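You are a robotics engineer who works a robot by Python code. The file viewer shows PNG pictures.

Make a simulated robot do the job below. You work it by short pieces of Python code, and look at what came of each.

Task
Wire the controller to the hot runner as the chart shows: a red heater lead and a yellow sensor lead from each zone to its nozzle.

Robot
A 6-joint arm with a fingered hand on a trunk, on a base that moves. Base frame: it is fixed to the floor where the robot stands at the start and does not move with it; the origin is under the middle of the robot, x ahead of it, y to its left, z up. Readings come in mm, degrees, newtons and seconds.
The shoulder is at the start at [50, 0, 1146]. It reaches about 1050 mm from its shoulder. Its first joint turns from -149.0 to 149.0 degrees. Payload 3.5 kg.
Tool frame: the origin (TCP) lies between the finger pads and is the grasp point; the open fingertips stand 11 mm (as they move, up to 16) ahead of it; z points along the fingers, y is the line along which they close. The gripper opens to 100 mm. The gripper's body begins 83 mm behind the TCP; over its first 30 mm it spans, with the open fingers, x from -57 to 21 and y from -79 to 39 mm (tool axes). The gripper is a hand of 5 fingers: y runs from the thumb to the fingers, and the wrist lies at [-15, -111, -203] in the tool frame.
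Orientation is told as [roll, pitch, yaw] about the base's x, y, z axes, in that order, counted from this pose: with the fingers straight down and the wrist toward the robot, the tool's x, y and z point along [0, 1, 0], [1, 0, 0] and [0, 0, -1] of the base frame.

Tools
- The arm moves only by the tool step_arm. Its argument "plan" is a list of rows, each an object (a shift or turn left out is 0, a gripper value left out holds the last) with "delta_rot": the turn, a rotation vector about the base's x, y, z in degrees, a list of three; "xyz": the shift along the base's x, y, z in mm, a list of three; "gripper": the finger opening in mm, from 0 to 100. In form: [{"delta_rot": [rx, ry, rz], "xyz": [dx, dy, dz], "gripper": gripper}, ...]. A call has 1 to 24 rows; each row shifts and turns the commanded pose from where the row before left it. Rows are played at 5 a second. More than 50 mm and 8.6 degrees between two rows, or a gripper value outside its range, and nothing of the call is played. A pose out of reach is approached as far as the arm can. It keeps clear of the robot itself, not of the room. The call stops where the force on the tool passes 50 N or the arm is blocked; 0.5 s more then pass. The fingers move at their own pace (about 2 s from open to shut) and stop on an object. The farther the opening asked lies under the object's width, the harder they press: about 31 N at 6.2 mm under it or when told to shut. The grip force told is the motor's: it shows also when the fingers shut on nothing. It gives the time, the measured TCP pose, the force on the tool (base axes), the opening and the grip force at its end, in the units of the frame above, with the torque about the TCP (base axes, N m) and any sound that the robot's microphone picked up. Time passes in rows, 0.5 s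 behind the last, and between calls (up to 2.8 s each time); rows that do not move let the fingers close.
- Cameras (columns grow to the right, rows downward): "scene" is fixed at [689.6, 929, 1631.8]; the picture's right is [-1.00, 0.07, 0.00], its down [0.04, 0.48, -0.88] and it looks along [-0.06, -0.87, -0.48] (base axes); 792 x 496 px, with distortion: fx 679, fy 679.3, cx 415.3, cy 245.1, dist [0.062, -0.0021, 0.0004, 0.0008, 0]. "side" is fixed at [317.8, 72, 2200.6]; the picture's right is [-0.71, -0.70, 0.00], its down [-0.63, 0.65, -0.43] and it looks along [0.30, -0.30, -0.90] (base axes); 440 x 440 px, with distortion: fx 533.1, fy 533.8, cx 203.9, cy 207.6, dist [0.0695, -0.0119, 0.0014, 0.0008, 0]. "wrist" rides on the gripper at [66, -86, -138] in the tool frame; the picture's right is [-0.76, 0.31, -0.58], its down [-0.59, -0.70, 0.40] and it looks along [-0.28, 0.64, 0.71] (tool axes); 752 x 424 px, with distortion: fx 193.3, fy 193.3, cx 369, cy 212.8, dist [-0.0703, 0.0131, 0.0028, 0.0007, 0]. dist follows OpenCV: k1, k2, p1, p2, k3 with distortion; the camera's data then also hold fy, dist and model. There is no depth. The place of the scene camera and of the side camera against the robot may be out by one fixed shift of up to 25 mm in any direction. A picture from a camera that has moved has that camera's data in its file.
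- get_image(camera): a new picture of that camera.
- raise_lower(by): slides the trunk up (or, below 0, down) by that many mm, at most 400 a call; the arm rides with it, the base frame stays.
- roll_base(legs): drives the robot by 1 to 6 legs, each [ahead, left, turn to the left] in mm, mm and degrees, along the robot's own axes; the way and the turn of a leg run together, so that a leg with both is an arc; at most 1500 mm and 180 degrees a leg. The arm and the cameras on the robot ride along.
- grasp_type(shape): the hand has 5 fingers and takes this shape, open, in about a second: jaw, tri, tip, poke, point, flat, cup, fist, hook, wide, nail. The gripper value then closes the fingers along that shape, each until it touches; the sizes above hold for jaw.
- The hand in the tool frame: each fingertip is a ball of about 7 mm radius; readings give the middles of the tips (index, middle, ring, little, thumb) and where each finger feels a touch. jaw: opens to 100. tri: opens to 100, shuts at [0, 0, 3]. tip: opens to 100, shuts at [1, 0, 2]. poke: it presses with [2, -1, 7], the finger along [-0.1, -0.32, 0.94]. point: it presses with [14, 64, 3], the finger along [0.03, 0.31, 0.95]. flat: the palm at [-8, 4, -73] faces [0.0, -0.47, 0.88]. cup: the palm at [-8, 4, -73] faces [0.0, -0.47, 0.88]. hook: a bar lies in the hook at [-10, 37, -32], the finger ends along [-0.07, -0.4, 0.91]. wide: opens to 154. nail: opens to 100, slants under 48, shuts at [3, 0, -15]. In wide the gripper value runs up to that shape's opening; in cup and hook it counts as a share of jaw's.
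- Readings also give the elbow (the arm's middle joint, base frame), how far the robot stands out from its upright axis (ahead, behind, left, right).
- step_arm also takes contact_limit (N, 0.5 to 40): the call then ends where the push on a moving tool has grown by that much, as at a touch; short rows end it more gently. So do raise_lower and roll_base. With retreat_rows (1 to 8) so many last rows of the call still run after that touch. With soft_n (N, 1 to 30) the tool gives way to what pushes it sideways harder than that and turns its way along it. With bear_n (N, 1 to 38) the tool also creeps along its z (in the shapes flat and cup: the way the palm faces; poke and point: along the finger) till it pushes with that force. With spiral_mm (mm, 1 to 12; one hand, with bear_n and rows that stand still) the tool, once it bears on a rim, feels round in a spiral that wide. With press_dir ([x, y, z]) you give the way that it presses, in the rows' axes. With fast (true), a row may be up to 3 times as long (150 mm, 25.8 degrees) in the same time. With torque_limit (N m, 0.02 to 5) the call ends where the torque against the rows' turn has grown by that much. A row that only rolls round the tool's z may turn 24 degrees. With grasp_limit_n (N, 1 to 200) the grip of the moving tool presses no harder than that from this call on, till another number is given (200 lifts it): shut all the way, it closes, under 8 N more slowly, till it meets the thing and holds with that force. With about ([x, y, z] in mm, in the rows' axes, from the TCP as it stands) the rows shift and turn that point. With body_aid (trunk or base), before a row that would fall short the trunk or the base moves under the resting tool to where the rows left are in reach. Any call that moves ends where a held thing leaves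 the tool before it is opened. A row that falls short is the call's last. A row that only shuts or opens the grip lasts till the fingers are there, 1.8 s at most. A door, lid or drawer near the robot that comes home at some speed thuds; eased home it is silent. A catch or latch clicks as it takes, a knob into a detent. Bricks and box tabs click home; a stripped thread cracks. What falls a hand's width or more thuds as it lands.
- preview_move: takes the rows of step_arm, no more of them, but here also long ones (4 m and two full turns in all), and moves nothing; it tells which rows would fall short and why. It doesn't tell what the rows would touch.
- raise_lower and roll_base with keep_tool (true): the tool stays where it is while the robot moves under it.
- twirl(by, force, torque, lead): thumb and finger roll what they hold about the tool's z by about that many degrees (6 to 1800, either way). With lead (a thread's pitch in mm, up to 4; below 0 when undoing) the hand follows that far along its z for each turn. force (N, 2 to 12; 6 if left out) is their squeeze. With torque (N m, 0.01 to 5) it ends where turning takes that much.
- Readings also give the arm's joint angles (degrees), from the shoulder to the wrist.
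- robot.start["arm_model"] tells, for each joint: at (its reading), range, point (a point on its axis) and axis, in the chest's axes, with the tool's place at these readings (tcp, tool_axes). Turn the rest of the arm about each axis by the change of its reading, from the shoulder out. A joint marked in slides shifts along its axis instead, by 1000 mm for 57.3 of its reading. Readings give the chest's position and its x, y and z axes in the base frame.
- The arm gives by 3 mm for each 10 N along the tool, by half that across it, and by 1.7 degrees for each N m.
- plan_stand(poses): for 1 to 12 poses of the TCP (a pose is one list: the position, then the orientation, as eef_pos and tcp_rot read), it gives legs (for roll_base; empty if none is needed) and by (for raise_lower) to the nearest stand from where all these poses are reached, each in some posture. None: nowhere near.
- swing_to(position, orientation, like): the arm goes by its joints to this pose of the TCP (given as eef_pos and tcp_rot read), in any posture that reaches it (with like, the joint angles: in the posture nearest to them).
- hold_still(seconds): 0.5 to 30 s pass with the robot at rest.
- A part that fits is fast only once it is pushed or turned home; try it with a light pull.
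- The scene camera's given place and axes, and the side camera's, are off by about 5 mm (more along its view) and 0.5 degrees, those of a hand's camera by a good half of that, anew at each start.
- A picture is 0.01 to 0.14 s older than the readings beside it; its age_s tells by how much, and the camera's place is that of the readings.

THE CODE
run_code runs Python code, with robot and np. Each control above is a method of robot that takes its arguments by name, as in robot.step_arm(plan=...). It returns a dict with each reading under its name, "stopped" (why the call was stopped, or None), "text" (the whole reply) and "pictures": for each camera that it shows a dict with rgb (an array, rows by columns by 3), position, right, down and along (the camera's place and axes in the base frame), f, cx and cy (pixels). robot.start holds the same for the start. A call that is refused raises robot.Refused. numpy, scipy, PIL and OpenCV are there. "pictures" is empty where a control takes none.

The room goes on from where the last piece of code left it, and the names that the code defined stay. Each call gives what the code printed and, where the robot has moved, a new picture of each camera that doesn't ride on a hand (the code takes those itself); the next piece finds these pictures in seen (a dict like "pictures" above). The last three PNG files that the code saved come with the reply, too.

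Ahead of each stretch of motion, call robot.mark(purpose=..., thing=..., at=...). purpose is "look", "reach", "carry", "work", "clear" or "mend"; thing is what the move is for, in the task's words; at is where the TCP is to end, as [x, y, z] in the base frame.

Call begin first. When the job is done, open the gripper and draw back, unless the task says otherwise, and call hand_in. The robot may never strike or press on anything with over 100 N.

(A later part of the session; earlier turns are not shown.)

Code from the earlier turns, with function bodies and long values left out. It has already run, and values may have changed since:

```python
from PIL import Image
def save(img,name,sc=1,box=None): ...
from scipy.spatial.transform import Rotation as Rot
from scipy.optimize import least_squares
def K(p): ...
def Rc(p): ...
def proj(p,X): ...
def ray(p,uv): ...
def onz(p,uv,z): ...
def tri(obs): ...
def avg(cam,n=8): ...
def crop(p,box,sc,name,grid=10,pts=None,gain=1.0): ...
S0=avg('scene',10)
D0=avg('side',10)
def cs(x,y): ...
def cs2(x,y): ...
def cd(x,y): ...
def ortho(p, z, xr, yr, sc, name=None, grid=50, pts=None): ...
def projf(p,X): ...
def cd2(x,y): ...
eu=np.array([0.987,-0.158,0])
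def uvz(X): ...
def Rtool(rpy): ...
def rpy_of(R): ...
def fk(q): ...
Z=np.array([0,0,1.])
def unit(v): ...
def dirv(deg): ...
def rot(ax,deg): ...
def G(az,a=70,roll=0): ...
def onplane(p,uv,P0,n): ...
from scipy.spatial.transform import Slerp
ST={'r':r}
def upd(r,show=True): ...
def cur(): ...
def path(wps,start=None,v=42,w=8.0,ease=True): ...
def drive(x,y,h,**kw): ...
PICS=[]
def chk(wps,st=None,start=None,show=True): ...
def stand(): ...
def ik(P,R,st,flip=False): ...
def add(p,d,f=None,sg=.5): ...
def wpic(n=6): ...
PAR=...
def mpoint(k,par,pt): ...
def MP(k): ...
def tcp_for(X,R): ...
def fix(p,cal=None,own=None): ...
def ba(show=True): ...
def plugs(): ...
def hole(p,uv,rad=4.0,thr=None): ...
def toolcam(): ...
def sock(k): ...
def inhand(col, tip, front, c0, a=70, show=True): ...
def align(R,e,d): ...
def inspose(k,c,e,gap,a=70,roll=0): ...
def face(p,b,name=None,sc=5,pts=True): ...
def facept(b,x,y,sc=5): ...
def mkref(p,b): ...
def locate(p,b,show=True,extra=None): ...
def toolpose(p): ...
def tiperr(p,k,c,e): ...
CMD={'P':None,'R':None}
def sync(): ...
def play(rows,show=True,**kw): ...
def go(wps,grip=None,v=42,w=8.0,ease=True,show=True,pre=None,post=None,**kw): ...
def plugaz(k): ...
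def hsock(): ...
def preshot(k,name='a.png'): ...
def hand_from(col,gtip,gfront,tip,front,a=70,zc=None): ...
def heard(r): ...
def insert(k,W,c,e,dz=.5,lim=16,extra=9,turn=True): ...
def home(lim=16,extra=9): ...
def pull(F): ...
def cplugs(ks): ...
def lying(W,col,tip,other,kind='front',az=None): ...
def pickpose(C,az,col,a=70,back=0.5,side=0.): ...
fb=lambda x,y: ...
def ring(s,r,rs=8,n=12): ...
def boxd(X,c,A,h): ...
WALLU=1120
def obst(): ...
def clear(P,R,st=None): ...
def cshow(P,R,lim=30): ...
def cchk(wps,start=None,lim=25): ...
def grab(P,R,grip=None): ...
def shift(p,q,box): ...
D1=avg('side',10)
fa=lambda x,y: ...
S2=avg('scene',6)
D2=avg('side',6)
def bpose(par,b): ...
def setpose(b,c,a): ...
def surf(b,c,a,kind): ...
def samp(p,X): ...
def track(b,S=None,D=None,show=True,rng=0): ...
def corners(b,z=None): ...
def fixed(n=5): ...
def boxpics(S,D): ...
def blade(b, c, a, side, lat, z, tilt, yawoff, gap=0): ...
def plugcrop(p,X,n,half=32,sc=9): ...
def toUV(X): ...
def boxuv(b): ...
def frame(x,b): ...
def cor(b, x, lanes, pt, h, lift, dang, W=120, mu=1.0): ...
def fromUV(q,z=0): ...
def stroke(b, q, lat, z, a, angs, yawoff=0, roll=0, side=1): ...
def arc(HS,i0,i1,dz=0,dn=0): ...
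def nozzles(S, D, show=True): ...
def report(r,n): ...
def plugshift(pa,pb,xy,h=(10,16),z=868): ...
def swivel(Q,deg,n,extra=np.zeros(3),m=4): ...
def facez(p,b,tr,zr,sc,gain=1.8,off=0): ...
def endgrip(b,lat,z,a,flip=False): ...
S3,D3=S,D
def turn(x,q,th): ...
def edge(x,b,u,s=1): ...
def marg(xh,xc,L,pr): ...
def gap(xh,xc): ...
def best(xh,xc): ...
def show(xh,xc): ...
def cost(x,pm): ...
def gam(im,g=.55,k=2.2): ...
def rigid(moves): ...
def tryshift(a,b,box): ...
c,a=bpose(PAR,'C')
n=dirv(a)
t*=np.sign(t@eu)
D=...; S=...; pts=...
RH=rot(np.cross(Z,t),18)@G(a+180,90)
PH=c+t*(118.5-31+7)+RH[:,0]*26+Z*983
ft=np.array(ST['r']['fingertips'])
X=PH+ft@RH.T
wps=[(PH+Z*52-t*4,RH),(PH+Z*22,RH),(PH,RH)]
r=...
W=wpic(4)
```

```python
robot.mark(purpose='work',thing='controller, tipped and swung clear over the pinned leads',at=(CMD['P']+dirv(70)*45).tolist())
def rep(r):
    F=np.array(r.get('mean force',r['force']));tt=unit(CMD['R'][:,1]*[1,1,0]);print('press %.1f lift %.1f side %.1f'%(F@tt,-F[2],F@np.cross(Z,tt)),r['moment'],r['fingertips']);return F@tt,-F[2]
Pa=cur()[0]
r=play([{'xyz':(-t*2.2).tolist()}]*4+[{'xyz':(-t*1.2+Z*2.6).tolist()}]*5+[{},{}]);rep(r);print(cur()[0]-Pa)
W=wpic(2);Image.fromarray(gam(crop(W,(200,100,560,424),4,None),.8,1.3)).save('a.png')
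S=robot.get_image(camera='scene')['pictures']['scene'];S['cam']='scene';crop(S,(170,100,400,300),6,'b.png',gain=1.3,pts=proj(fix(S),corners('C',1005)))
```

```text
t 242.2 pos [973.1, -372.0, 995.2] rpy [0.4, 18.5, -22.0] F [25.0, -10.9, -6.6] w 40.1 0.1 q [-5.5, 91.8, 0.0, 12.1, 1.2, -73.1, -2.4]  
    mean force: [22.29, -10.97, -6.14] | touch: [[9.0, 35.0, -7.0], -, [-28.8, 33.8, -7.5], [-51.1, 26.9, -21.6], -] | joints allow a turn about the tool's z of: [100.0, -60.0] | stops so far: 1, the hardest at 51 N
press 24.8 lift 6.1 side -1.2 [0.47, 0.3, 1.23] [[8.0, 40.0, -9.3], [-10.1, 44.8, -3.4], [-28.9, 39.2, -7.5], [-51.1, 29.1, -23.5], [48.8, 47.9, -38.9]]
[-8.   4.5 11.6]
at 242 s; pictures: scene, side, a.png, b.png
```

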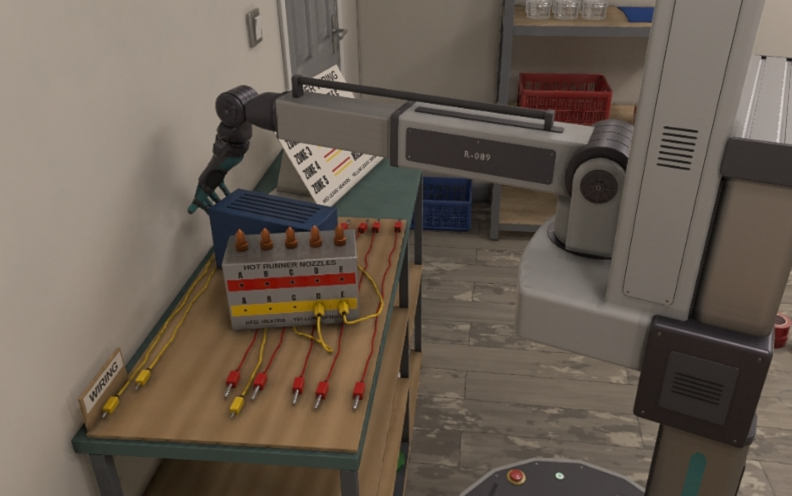

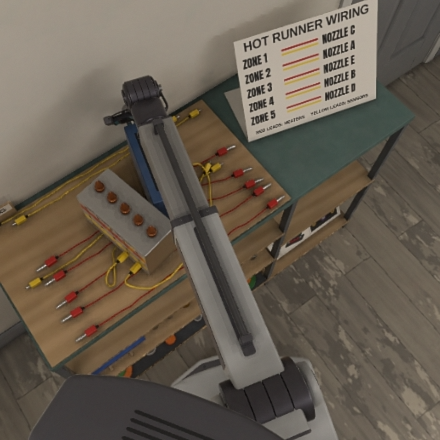

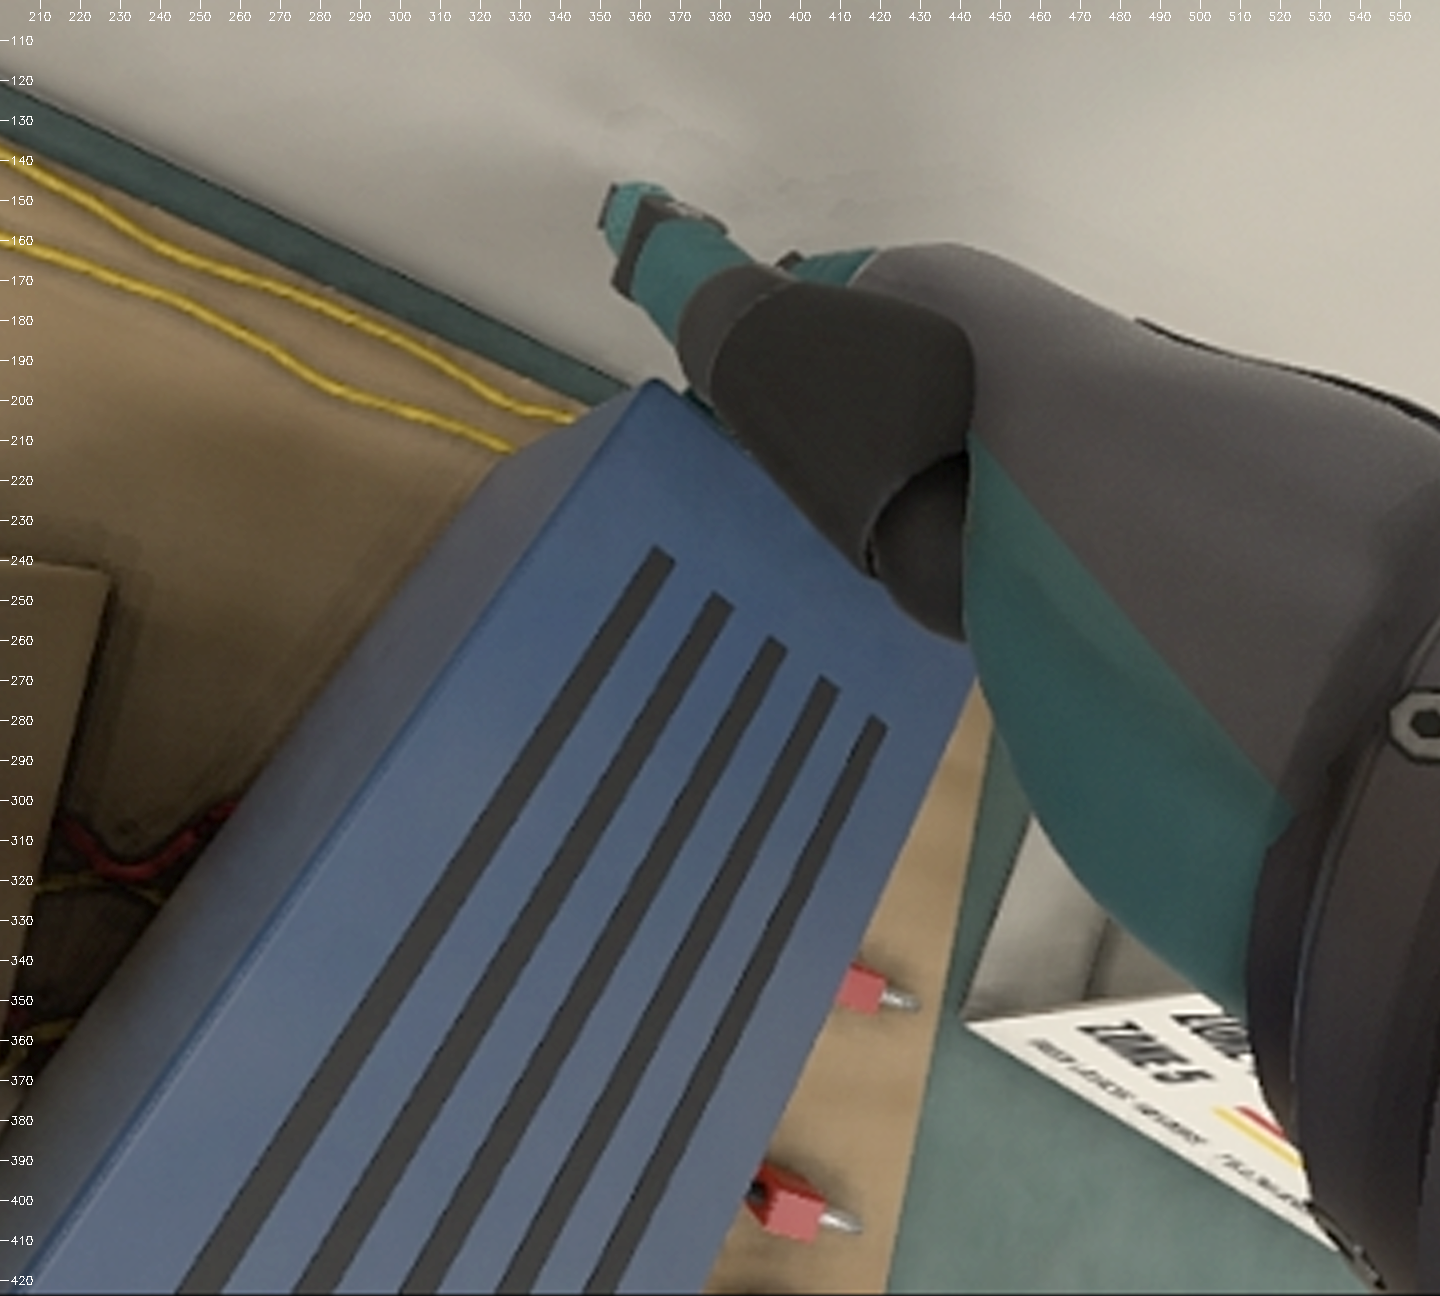

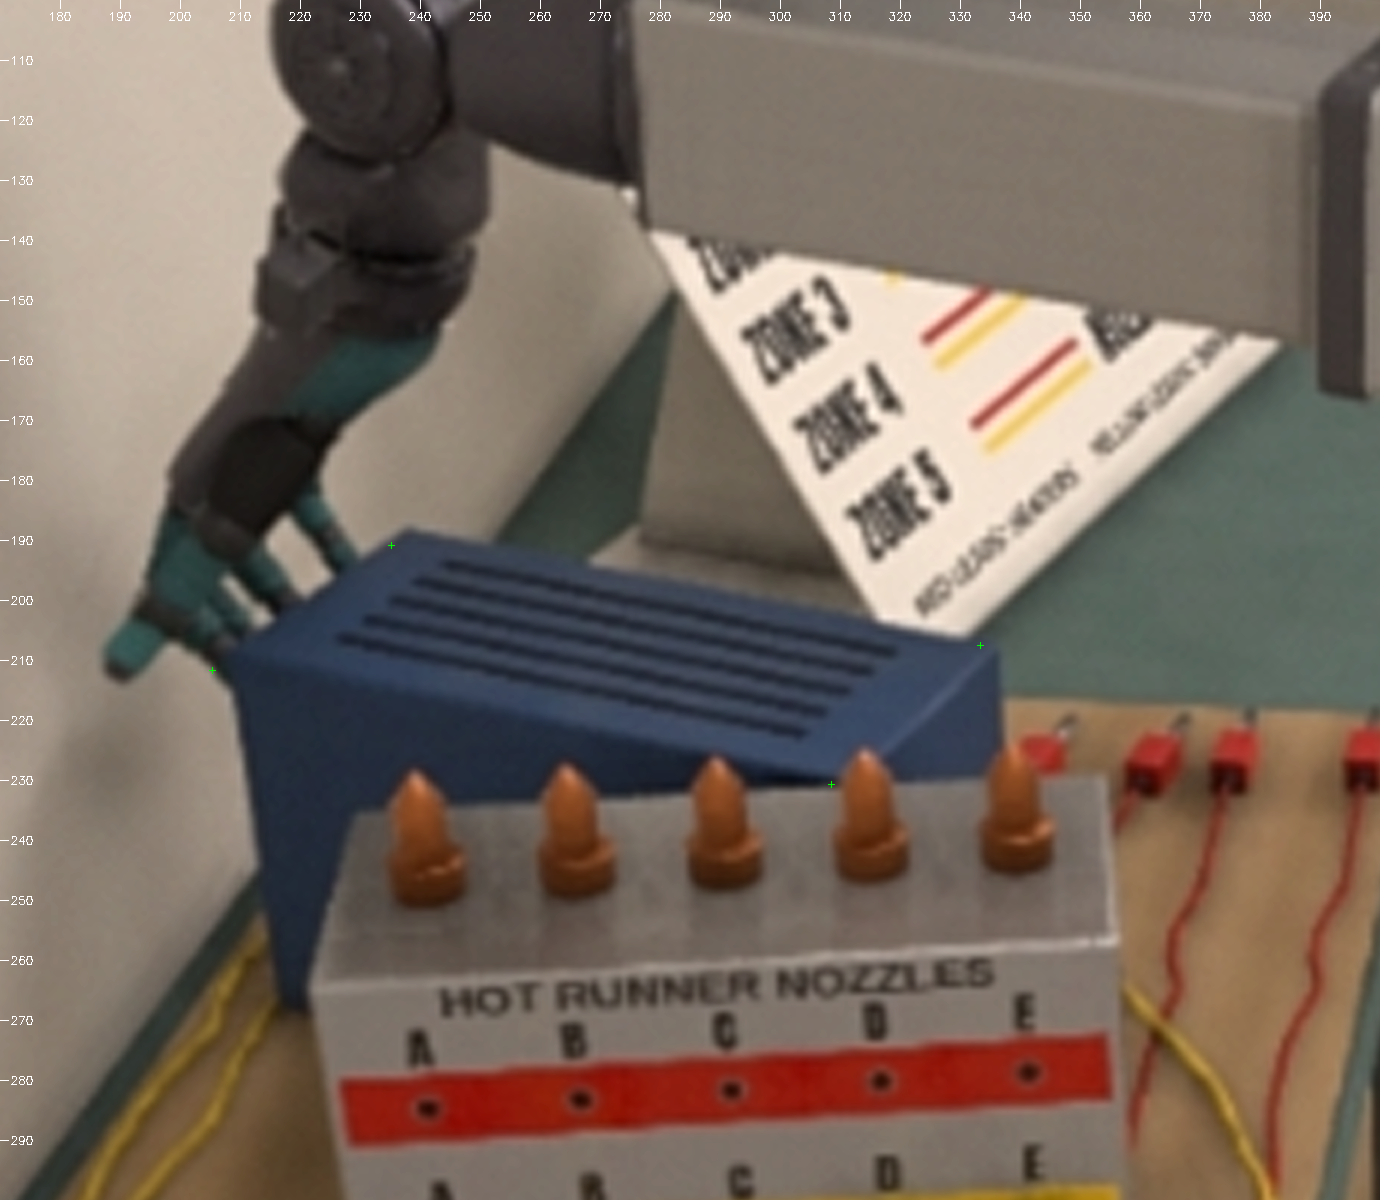

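```python
E0=c-t*116+Z*861;ax=np.cross(t,Z);Q=fromUV((822,-198),861)
def hookmove(moves):
    # like rigid, but the hand only yaws; the fingertips' middle follows the box
    rows=[];P=CMD['P']+CMD['R']@np.array([-20,36,-10.])
    for ms,extra in moves:
        Pn=P.copy();yaw=0
        for Q_,ax_,deg in ms:
            Pn=Q_+rot(unit(ax_),deg)@(Pn-Q_)
            if abs(unit(ax_)[2])>.9: yaw+=deg
        Pn=Pn+extra;rows.append([Pn-P,yaw]);P=Pn
    out=[];o=CMD['R']@np.array([-20,36,-10.])
    for dP,yaw in rows:
        on=rot(Z,yaw)@o;out.append({'xyz':(dP-(on-o)).tolist(),'delta_rot':[0,0,float(yaw)]});o=on
    return out
r=play(hookmove([([(E0,ax,1.)],t*.2)]*6)+[{}]);p_,l_=rep(r);Wup=wpic(1);print(cur()[0]-Pa)
if not r['stopped'] and 14<p_<38 and l_>3:
    r=play(hookmove([([(Q,Z,13/8)],np.zeros(3))]*8)+[{}]);p_,l_=rep(r);Wsw=wpic(1)
    Dl=robot.get_image(camera='side')['pictures']['side'];Dl['cam']='side'
    Image.fromarray(gam(np.hstack([crop(p,(170,130,470,424),3,None) for p in (Wup,Wsw)]),.7,1.5)).save('a.png')
    o2=ortho(fix(Dl),866,(660,940),(-620,-330),3.2,'b.png')
else: Image.fromarray(gam(crop(Wup,(170,130,470,424),4,None),.7,1.5)).save('a.png')
```

```text
t 244.1 pos [961.0, -369.5, 1017.4] rpy [0.9, 18.7, -21.4] F [25.5, -18.6, -8.5] w 40.1 0.1 q [-5.2, 93.7, 0.0, 11.4, 1.9, -75.3, -3.1]  
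    touch: [[9.3, 36.9, -7.1], -, [-27.4, 34.8, -5.8], [-61.6, 22.3, -23.6], -] | joints allow a turn about the tool's z of: [90.0, -50.0] | stops so far: 1, the hardest at 51 N
press 30.8 lift 8.5 side -6.9 [0.81, 0.34, 1.39] [[9.2, 41.1, -8.8], [-10.1, 44.8, -3.4], [-28.9, 39.2, -7.5], [-61.0, 25.1, -23.9], [48.8, 47.9, -38.9]]
[-20.1   7.   33.8]
t 246.8 pos [965.6, -327.5, 1019.2] rpy [0.4, 18.4, -9.0] F [26.1, -12.6, -3.2] w 39.6 0.1 q [-8.1, 93.9, 0.0, 11.0, 4.6, -75.7, -13.2]  
    touch: [[9.6, 35.5, -6.8], -, -, [-59.8, 20.7, -22.8], -] | joints allow a turn about the tool's z of: [100.0, -40.0] | stops so far: 1, the hardest at 51 N
press 27.9 lift 3.2 side -7.7 [0.35, 0.31, 1.16] [[9.4, 39.5, -9.5], [-10.1, 44.8, -3.4], [-28.9, 39.2, -7.5], [-60.3, 23.6, -23.9], [48.8, 47.9, -38.9]]
at 247 s; pictures: scene, side, a.png, b.png
```

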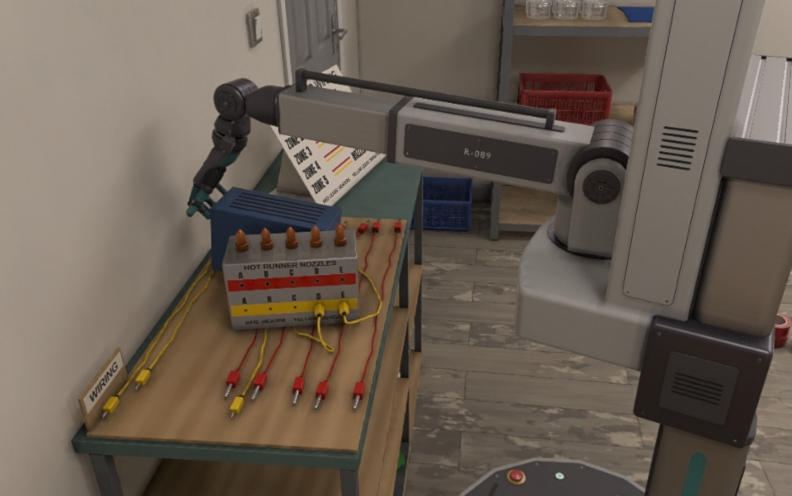

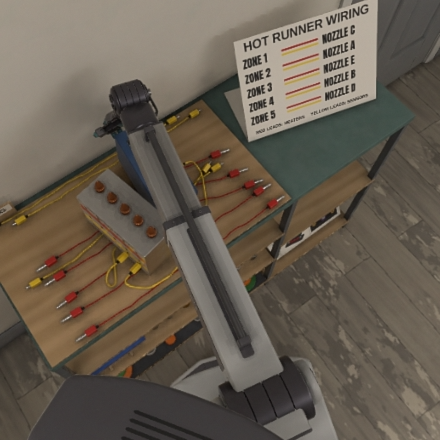

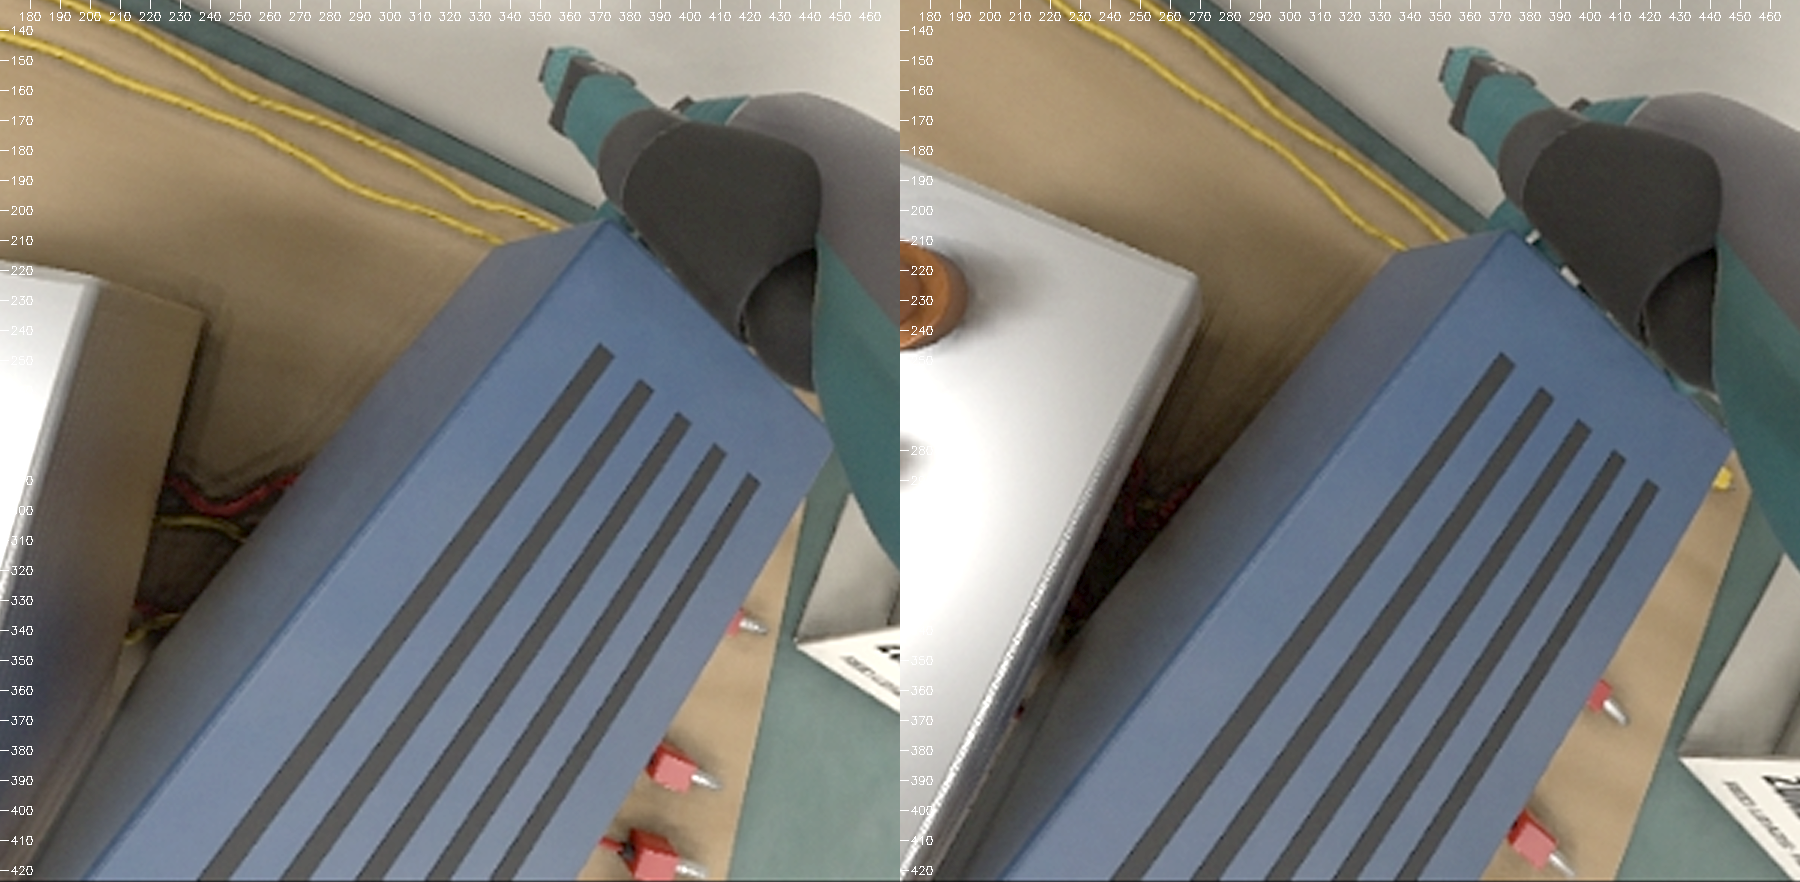

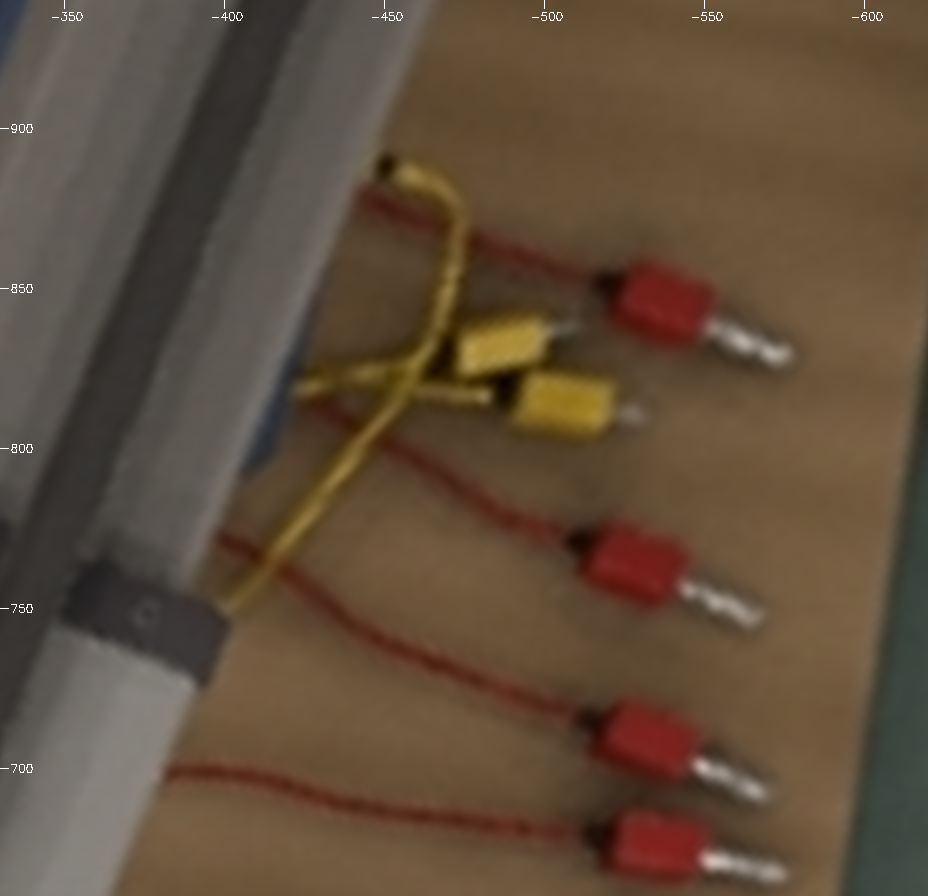

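```python
Sn=dict(seen['scene']);Sn['cam']='scene'
crop(Sn,(180,160,370,290),8,'a.png',gain=1.4)
print([p['P'].round().tolist() for p in PICS[-5:]])
ims=[gam(ortho(fix(p),862,(780,960),(-340,-230),4.2,None,grid=20),.55,2.4) for p in (PICS[-5],PICS[-4],PICS[-3],Wup)]
Image.fromarray(np.hstack(ims)).save('b.png')
Image.fromarray(gam(crop(Wsw,(190,240,300,400),7,None),.5,3)).save('c.png')
```

```text
[[975.0, -384.0, 1045.0], [981.0, -376.0, 984.0], [973.0, -372.0, 995.0], [961.0, -370.0, 1017.0], [966.0, -328.0, 1019.0]]
at 247 s; pictures: a.png, b.png, c.png
```

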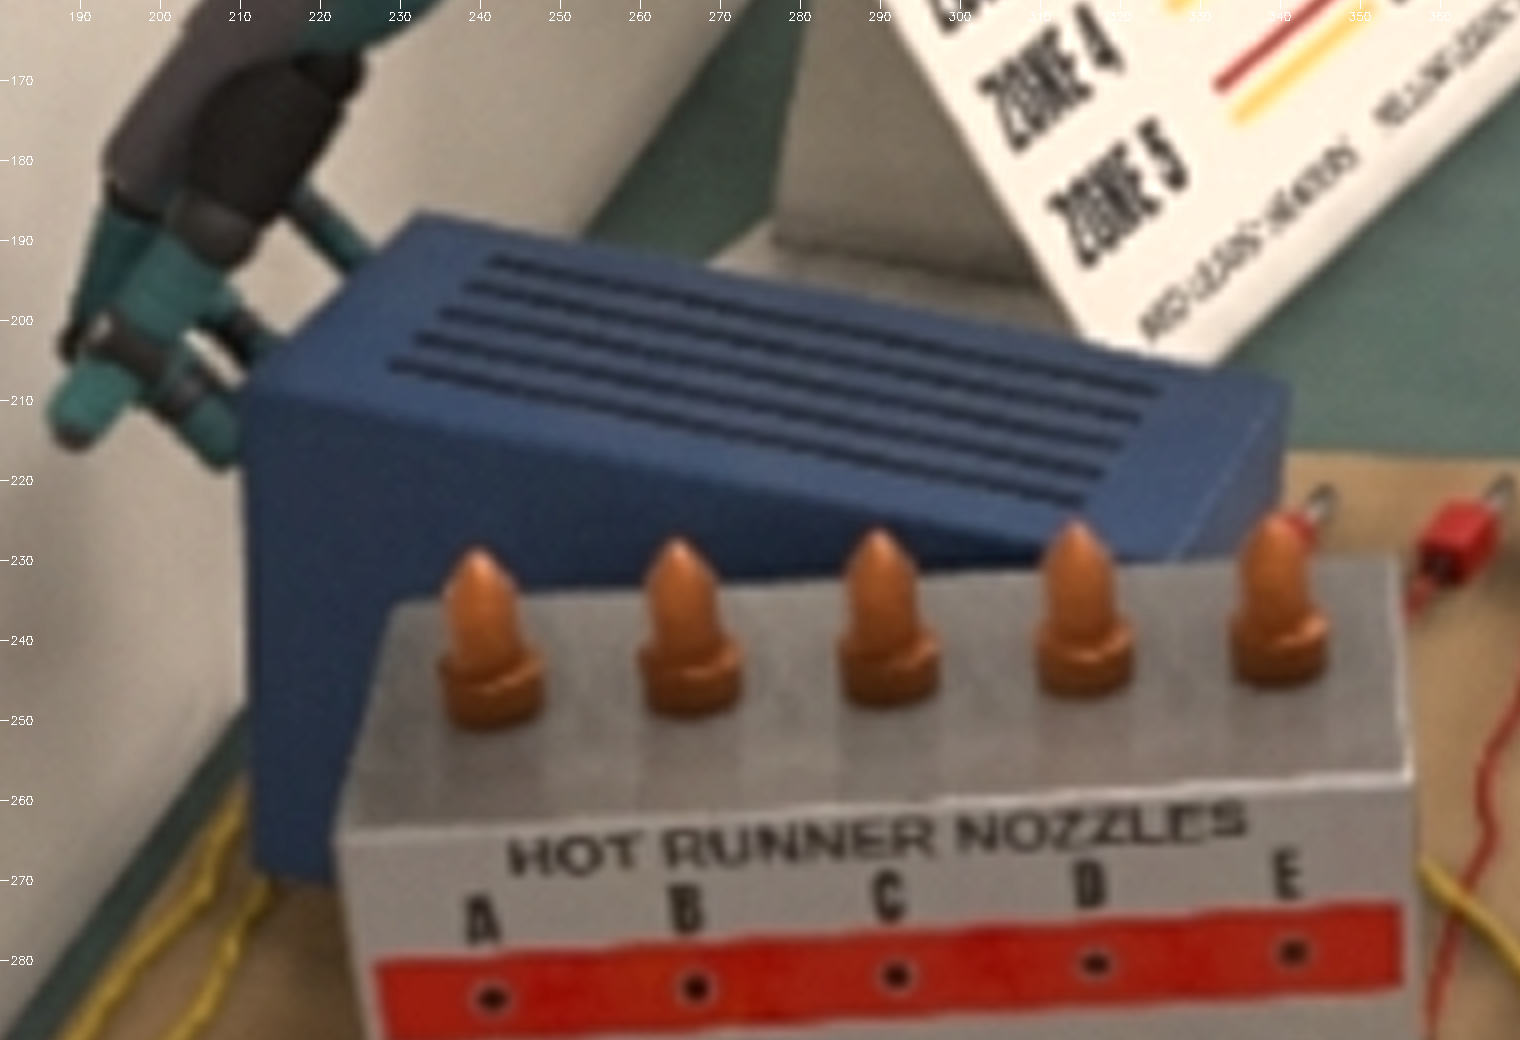

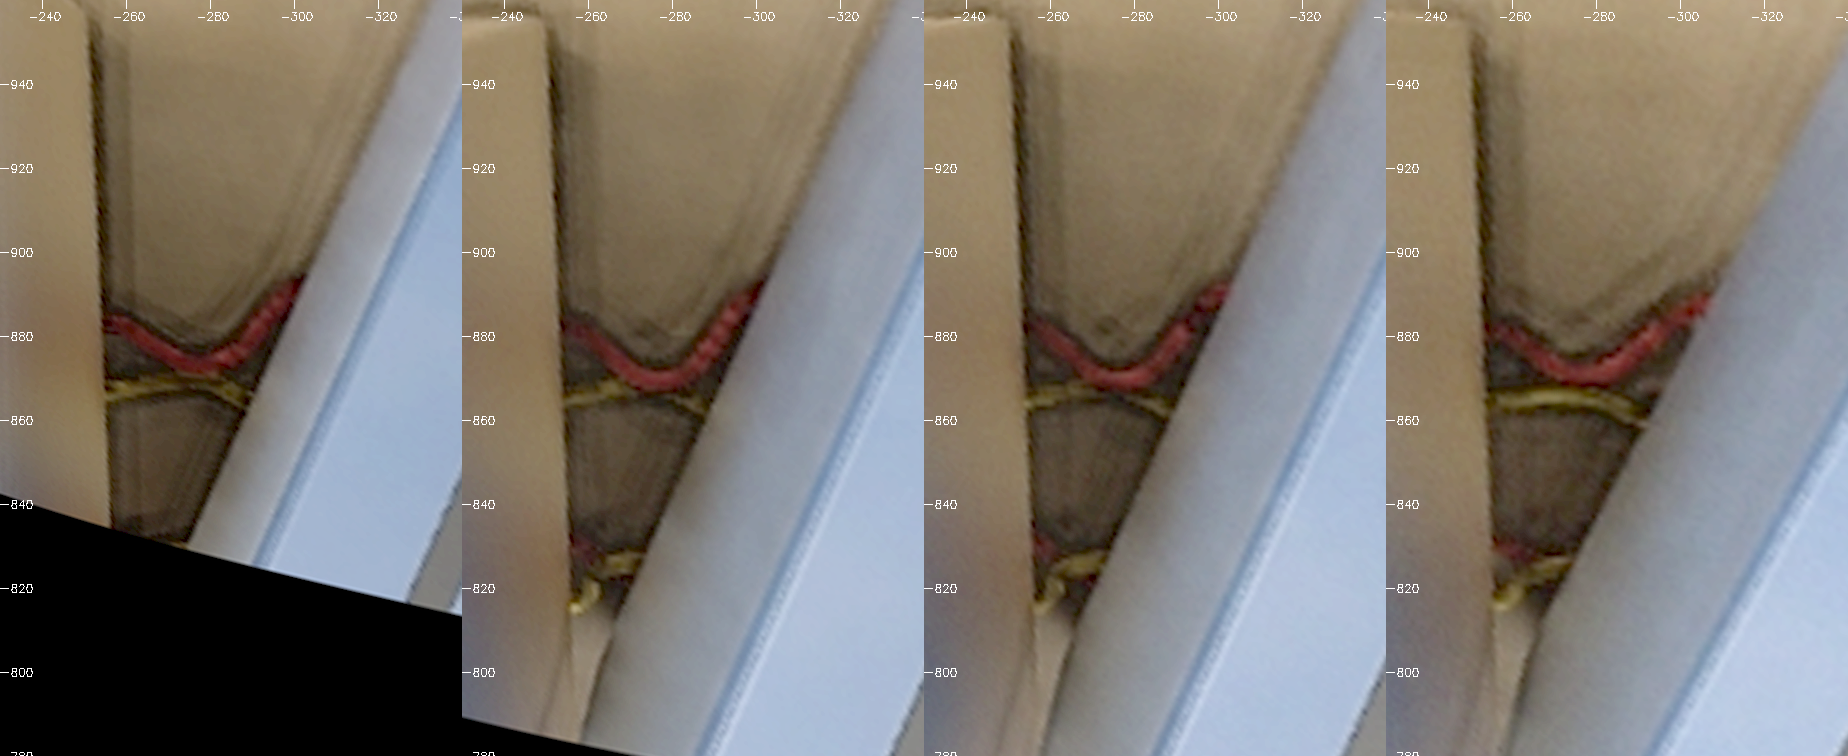

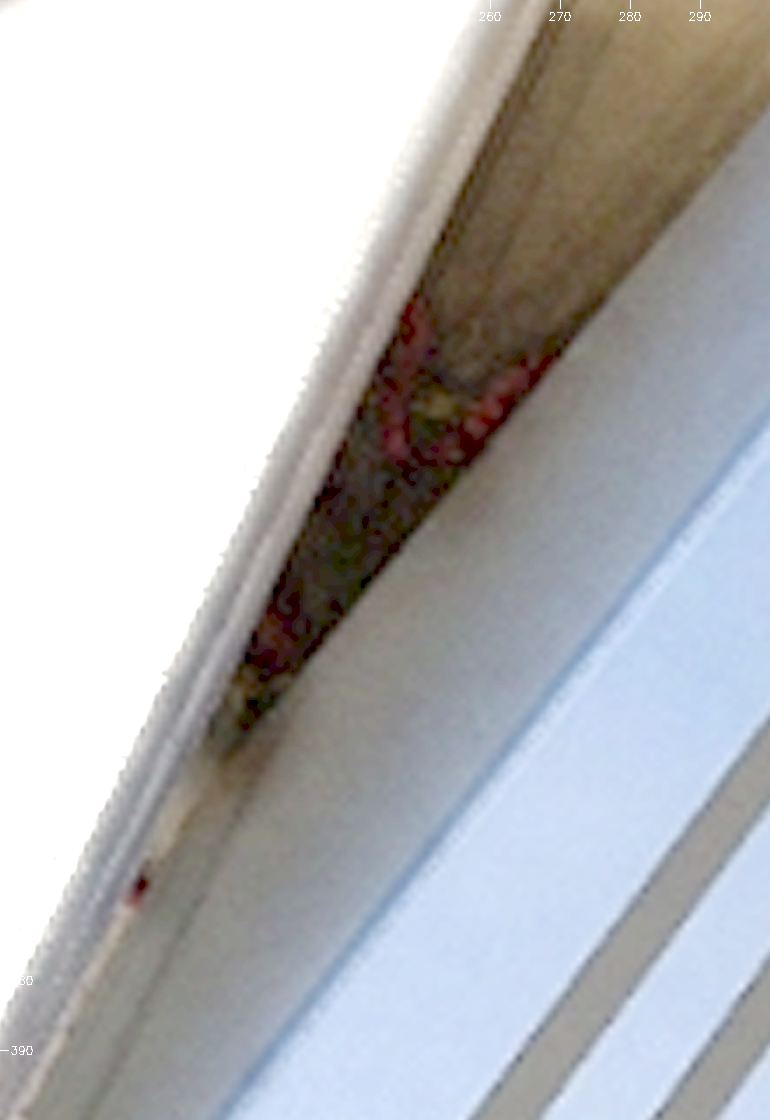

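```python
def boxpts(x):
    Rz=rot(Z,x[3]);Rt=Rz@rot([0,-1,0],x[4])@rot([1,0,0],x[5])
    return lambda p:x[:3]+Rt@np.array(p)
# box frame: x toward far end, y toward back, origin bottom centre
obs=[(Sn,(232.5,186.3),(118.5,-54.2,145)),(Sn,(210,208.5),(118.5,54.2,145)),(Sn,(341.5,208),(-118.5,-54.2,145)),(Sn,(212,269),(118.5,54.2,0)),
     (Wsw,(374,206.5),(118.5,54.2,145)),(Wsw,(448,276),(118.5,-54.2,145)),(Wsw,(335,214.5),(118.5,54.2,0))]
def res(x):
    f=boxpts(x);return np.concatenate([(proj(fix(p),np.array([f(q)]))[0]-uv)*(2 if p is Sn else 1) for p,uv,q in obs])
so=least_squares(res,[895,-335,877,-11,7,0]);print(so.x.round(1),so.fun.round(1))
f=boxpts(so.x);cs=np.array([f((i*118.5,j*54.2,0)) for i,j in((-1,-1),(1,-1),(1,1),(-1,1))]);print(uvz(cs).round(1))
tt=dirv(so.x[3]);down=np.array([cs[0]+tt*237,cs[3]+tt*237]);down[:,2]=862;print('far corners when down',uvz(down).round(1))
Y2=onz(fix(Wsw),[(232,140),(270,163),(300,181),(322,201),(338,212.5)],862);print('Y2',uvz(Y2).round())
Y2=onz(fix(Wup),[(250,173),(290,195),(315,202),(337,211)],862);print('Y2',uvz(Y2).round())
Y2=onz(fix(PICS[-7]),[(313,333),(306,380),(298,410)],862);print('Y2',uvz(Y2).round(),PICS[-7]['P'])
```

```text
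[ 891.2 -344.1  875.7  -13.9    7.3    0.7] [-0.6  0.  -0.3 -0.6 -1.  -0.5 -1.   2.1 -1.   0.5  0.9  2.3  0.3  0.2]
[[ 812.4 -243.   859.9]
 [1046.6 -262.6  890.1]
 [1055.5 -154.6  891.4]
 [ 821.3 -135.   861.2]]
far corners when down [[1048.5 -262.8  862. ]
 [1057.4 -154.8  862. ]]
Y2 [[1063.   33.  862.]
 [1069.  -28.  862.]
 [1075.  -80.  862.]
 [1070. -128.  862.]
 [1070. -161.  862.]]
Y2 [[1069.  -71.  862.]
 [1063. -135.  862.]
 [1069. -175.  862.]
 [1070. -214.  862.]]
Y2 [[1072. -198.  862.]
 [1067. -145.  862.]
 [1069. -116.  862.]] [ 967.2 -402.6 1030.7]
at 247 s; pictures: none, as the robot has not moved
```

```python
t1=dirv(so.x[3]);E1=(cs[0]+cs[3])/2;ax1=np.cross(t1,Z)
r=play(hookmove([([(E1,ax1,-d)],np.zeros(3)) for d in (.8,1.1,1.1,1.1,1.,.9,.8,.7,.6)])+[{}]);rep(r)
robot.mark(purpose='clear',thing='controller',at=(CMD['P']+t1*14+Z*70).tolist())
r=play([{'xyz':(t1*3.2-Z*.5).tolist()}]*3+[{'xyz':(t1*4.5).tolist()}]*2+[{}]);rep(r);print(heard(r));sync()
setpose('C',(cs[0]+cs[3])/2*[1,1,0]+t1*118.5,so.x[3]-90)
S,D=fixed(8);track('C',S,D);track('H',S,D);print(boxuv('C'),boxuv('H'),gap(boxuv('H'),boxuv('C')))
W=wpic(8);pts=np.vstack([corners('C',1005),corners('C',862),corners('H')]);Image.fromarray(gam(crop(W,(150,120,500,424),4,None,pts=proj(fix(W),pts)),.7,1.5)).save('a.png');boxpics(S,D)
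```

```text
t 249.3 pos [983.8, -331.3, 990.4] rpy [-0.7, 18.0, -9.6] F [20.4, -10.2, 6.1] w 39.5 0.1 q [-8.6, 91.3, 0.0, 11.9, 3.5, -72.5, -12.6]  
    touch: [-, -, -, [-53.8, 22.0, -23.2], -] | joints allow a turn about the tool's z of: [110.0, -50.0] | stops so far: 1, the hardest at 51 N
press 21.9 lift -6.1 side -6.3 [-0.25, 0.17, 0.96] [[7.3, 40.5, -10.2], [-10.1, 44.8, -3.4], [-28.9, 39.2, -7.5], [-55.1, 24.8, -23.0], [48.8, 47.9, -38.9]]
t 251.1 pos [994.3, -332.3, 985.2] rpy [0.0, 18.3, -11.3] F [0.6, 0.0, 0.1] w 38.6 0.2 q [-8.8, 90.8, 0.0, 12.6, 3.4, -72.2, -10.6]  
    touch: [-, -, -, [-46.1, 15.0, -21.1], -] | joints allow a turn about the tool's z of: [110.0, -50.0] | stops so far: 1, the hardest at 51 N
press 0.6 lift -0.1 side 0.1 [-0.02, -0.03, 0.02] [[7.3, 40.5, -10.2], [-10.1, 44.8, -3.4], [-28.9, 39.2, -7.5], [-45.8, 19.8, -23.3], [48.8, 47.9, -38.9]]
[]
C centre [ 891.1 -344.6] az -104.2 | moved 30.7 mm (u 16.8, v 25.6), turned 10.3 res 0.045
H centre [ 833.4 -202.2] az 92.5 | moved 12.7 mm (u -0.0, v -12.7), turned 2.0 res 0.013
[ 934.  -199.3   -5.1] [854.5 -67.9  11.6] 4.4176357448028725
Traceback (most recent call last):
  File "code124", line 7, in <module>
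    W=wpic(8);pts=np.vstack([corners('C',1005),corners('C',862),corners('H')]);Image.fromarray(gam(crop(W,(150,120,500,424),4,None,pts=proj(fix(W),pts)),.7,1.5)).save('a.png');boxpics(S,D)
                                                                                                   ~~~~^^^^^^^^^^^^^^^^^^^^^^^^^^^^^^^^^^^^^^^^^^^^^^^^^
  File "code2", line 43, in crop
    for u,v in pts: cv2.drawMarker(o,(int(round((u-x0)*sc)),int(round((v-y0)*sc))),(0,255,0),cv2.MARKER_CROSS,7,1)
                    ~~~~~~~~~~~~~~^^^^^^^^^^^^^^^^^^^^^^^^^^^^^^^^^^^^^^^^^^^^^^^^^^^^^^^^^^^^^^^^^^^^^^^^^^^^^^^^
cv2.error: OpenCV(4.12.0) :-1: error: (-5:Bad argument) in function 'drawMarker'
> Overload resolution failed:
>  - Can't parse 'position'. Sequence item with index 0 has a wrong type
>  - Can't parse 'position'. Sequence item with index 0 has a wrong type
at 251 s; pictures: scene, side
```

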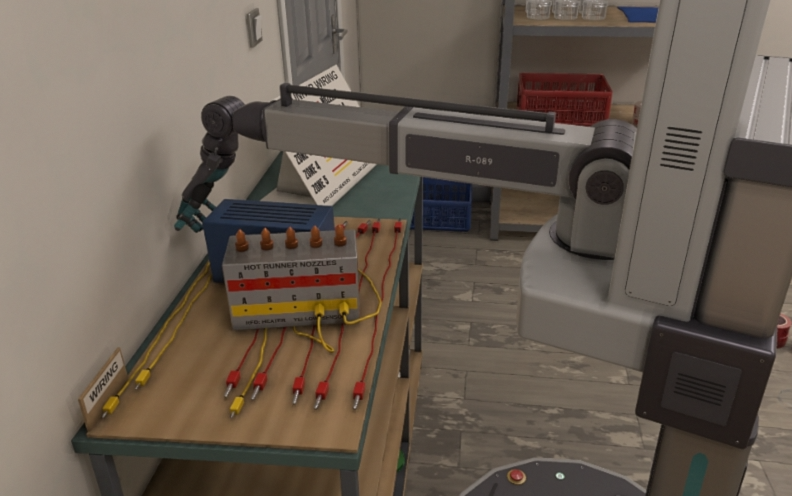

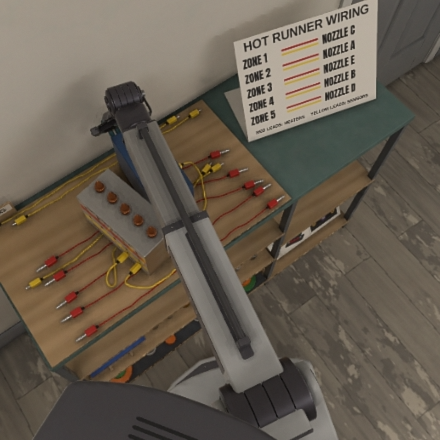

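```python
_crop0=crop
def crop(p,box,sc,name,grid=10,pts=None,gain=1.0):
    if pts is not None: pts=[q for q in pts if np.all(np.isfinite(q)) and np.abs(q).max()<5000]
    return _crop0(p,box,sc,name,grid,pts,gain)
c,a=bpose(PAR,'C');t=np.cross(Z,dirv(a));t*=np.sign(t@eu);E0=c-t*116+Z*861;ax=np.cross(t,Z);Q=fromUV((817,-185),861)
robot.mark(purpose='work',thing='controller, tipped and swung a little nearer the hot runner',at=(CMD['P']+dirv(80)*25).tolist())
Pa=cur()[0]
rows=[{'xyz':(-t*4.6-Z*.8).tolist()}]*4
CMD['P']=CMD['P']-t*18.4-Z*3.2;rows2=hookmove([([(E0,ax,.9)],-t*.5+Z*.5)]*5);CMD['P']=CMD['P']+t*18.4+Z*3.2
r=play(rows+rows2+[{}]);p_,l_=rep(r);print(cur()[0]-Pa)
if not r['stopped'] and 16<p_<38 and l_>1:
    r=play(hookmove([([(Q,Z,7/5)],np.zeros(3))]*5)+[{}]);rep(r)
    E1=Q+rot(Z,6)@(E0-Q);ax1=rot(Z,6)@ax;t1=rot(Z,6)@t
    r=play(hookmove([([(E1,ax1,-d)],np.zeros(3)) for d in (.8,1.,.9,.8,.7,.5)])+[{'xyz':(t1*3.5-Z*.5).tolist()}]*3+[{'xyz':(t1*4.5).tolist()}]*2+[{}]);rep(r);sync()
    setpose('C',(Q+rot(Z,5)@(c-Q))*[1,1,0],a+5)
S,D=fixed(8);track('C',S,D);track('H',S,D);print(boxuv('C'),boxuv('H'),gap(boxuv('H'),boxuv('C')))
W=wpic(8);pts=np.vstack([corners('C',1005),corners('C',862),corners('H')]);Image.fromarray(gam(crop(W,(150,120,500,424),4,None,pts=proj(fix(W),pts)),.7,1.5)).save('a.png');boxpics(S,D)
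```

```text
t 253.6 pos [972.1, -326.6, 1001.2] rpy [0.2, 18.3, -9.9] F [22.3, -5.1, -3.3] w 39.6 0.1 q [-8.4, 92.3, 0.0, 11.2, 4.2, -74.0, -12.2]  
    touch: [[8.8, 36.2, -8.0], [-9.4, 38.6, -0.7], [-27.9, 35.1, -6.4], [-49.1, 27.8, -22.4], -] | joints allow a turn about the tool's z of: [110.0, -50.0] | stops so far: 1, the hardest at 51 N
press 22.9 lift 3.3 side -0.6 [0.16, 0.28, 0.8] [[9.2, 40.8, -9.7], [-9.5, 43.5, -3.5], [-28.9, 39.2, -7.5], [-49.2, 30.0, -22.9], [48.8, 47.9, -38.9]]
[-22.2   5.7  16. ]
t 255.4 pos [970.7, -304.4, 1001.5] rpy [0.4, 18.2, -3.0] F [22.2, -8.6, -3.7] w 39.5 0.0 q [-9.7, 92.4, 0.0, 10.9, 6.0, -74.3, -17.9]  
    touch: [[9.0, 36.3, -6.2], -, [-27.5, 33.5, -6.9], [-52.1, 25.2, -21.7], -] | joints allow a turn about the tool's z of: [110.0, -40.0] | stops so far: 1, the hardest at 51 N
press 22.8 lift 3.7 side -6.9 [0.19, 0.28, 0.62] [[9.1, 39.7, -8.7], [-9.5, 43.5, -3.5], [-27.8, 38.5, -9.2], [-51.8, 28.0, -23.2], [48.8, 47.9, -38.9]]
t 258.5 pos [993.4, -305.3, 982.3] rpy [-0.1, 18.1, -4.5] F [-1.2, 0.2, 0.7] w 39.6 0.0 q [-10.4, 90.6, 0.0, 12.2, 5.2, -72.4, -16.2]  
    joints allow a turn about the tool's z of: [110.0, -40.0] | stops so far: 1, the hardest at 51 N
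press -1.2 lift -0.7 side 0.1 [0.02, 0.0, -0.02] [[7.6, 40.0, -8.7], [-9.5, 43.5, -3.5], [-29.4, 38.9, -7.4], [-47.0, 27.5, -23.5], [48.8, 47.9, -38.9]]
C centre [ 892.1 -334.3] az -98.6 | moved 39.4 mm (u 16.1, v 35.9), turned 16.0 res 0.049
H centre [ 833.1 -202. ] az 92.4 | moved 12.5 mm (u -0.3, v -12.5), turned 1.9 res 0.015
[ 933.3 -189.     0.5] [854.2 -67.7  11.5] 4.520438076314285
at 258 s; pictures: scene, side, a.png, b.png, c.png
```

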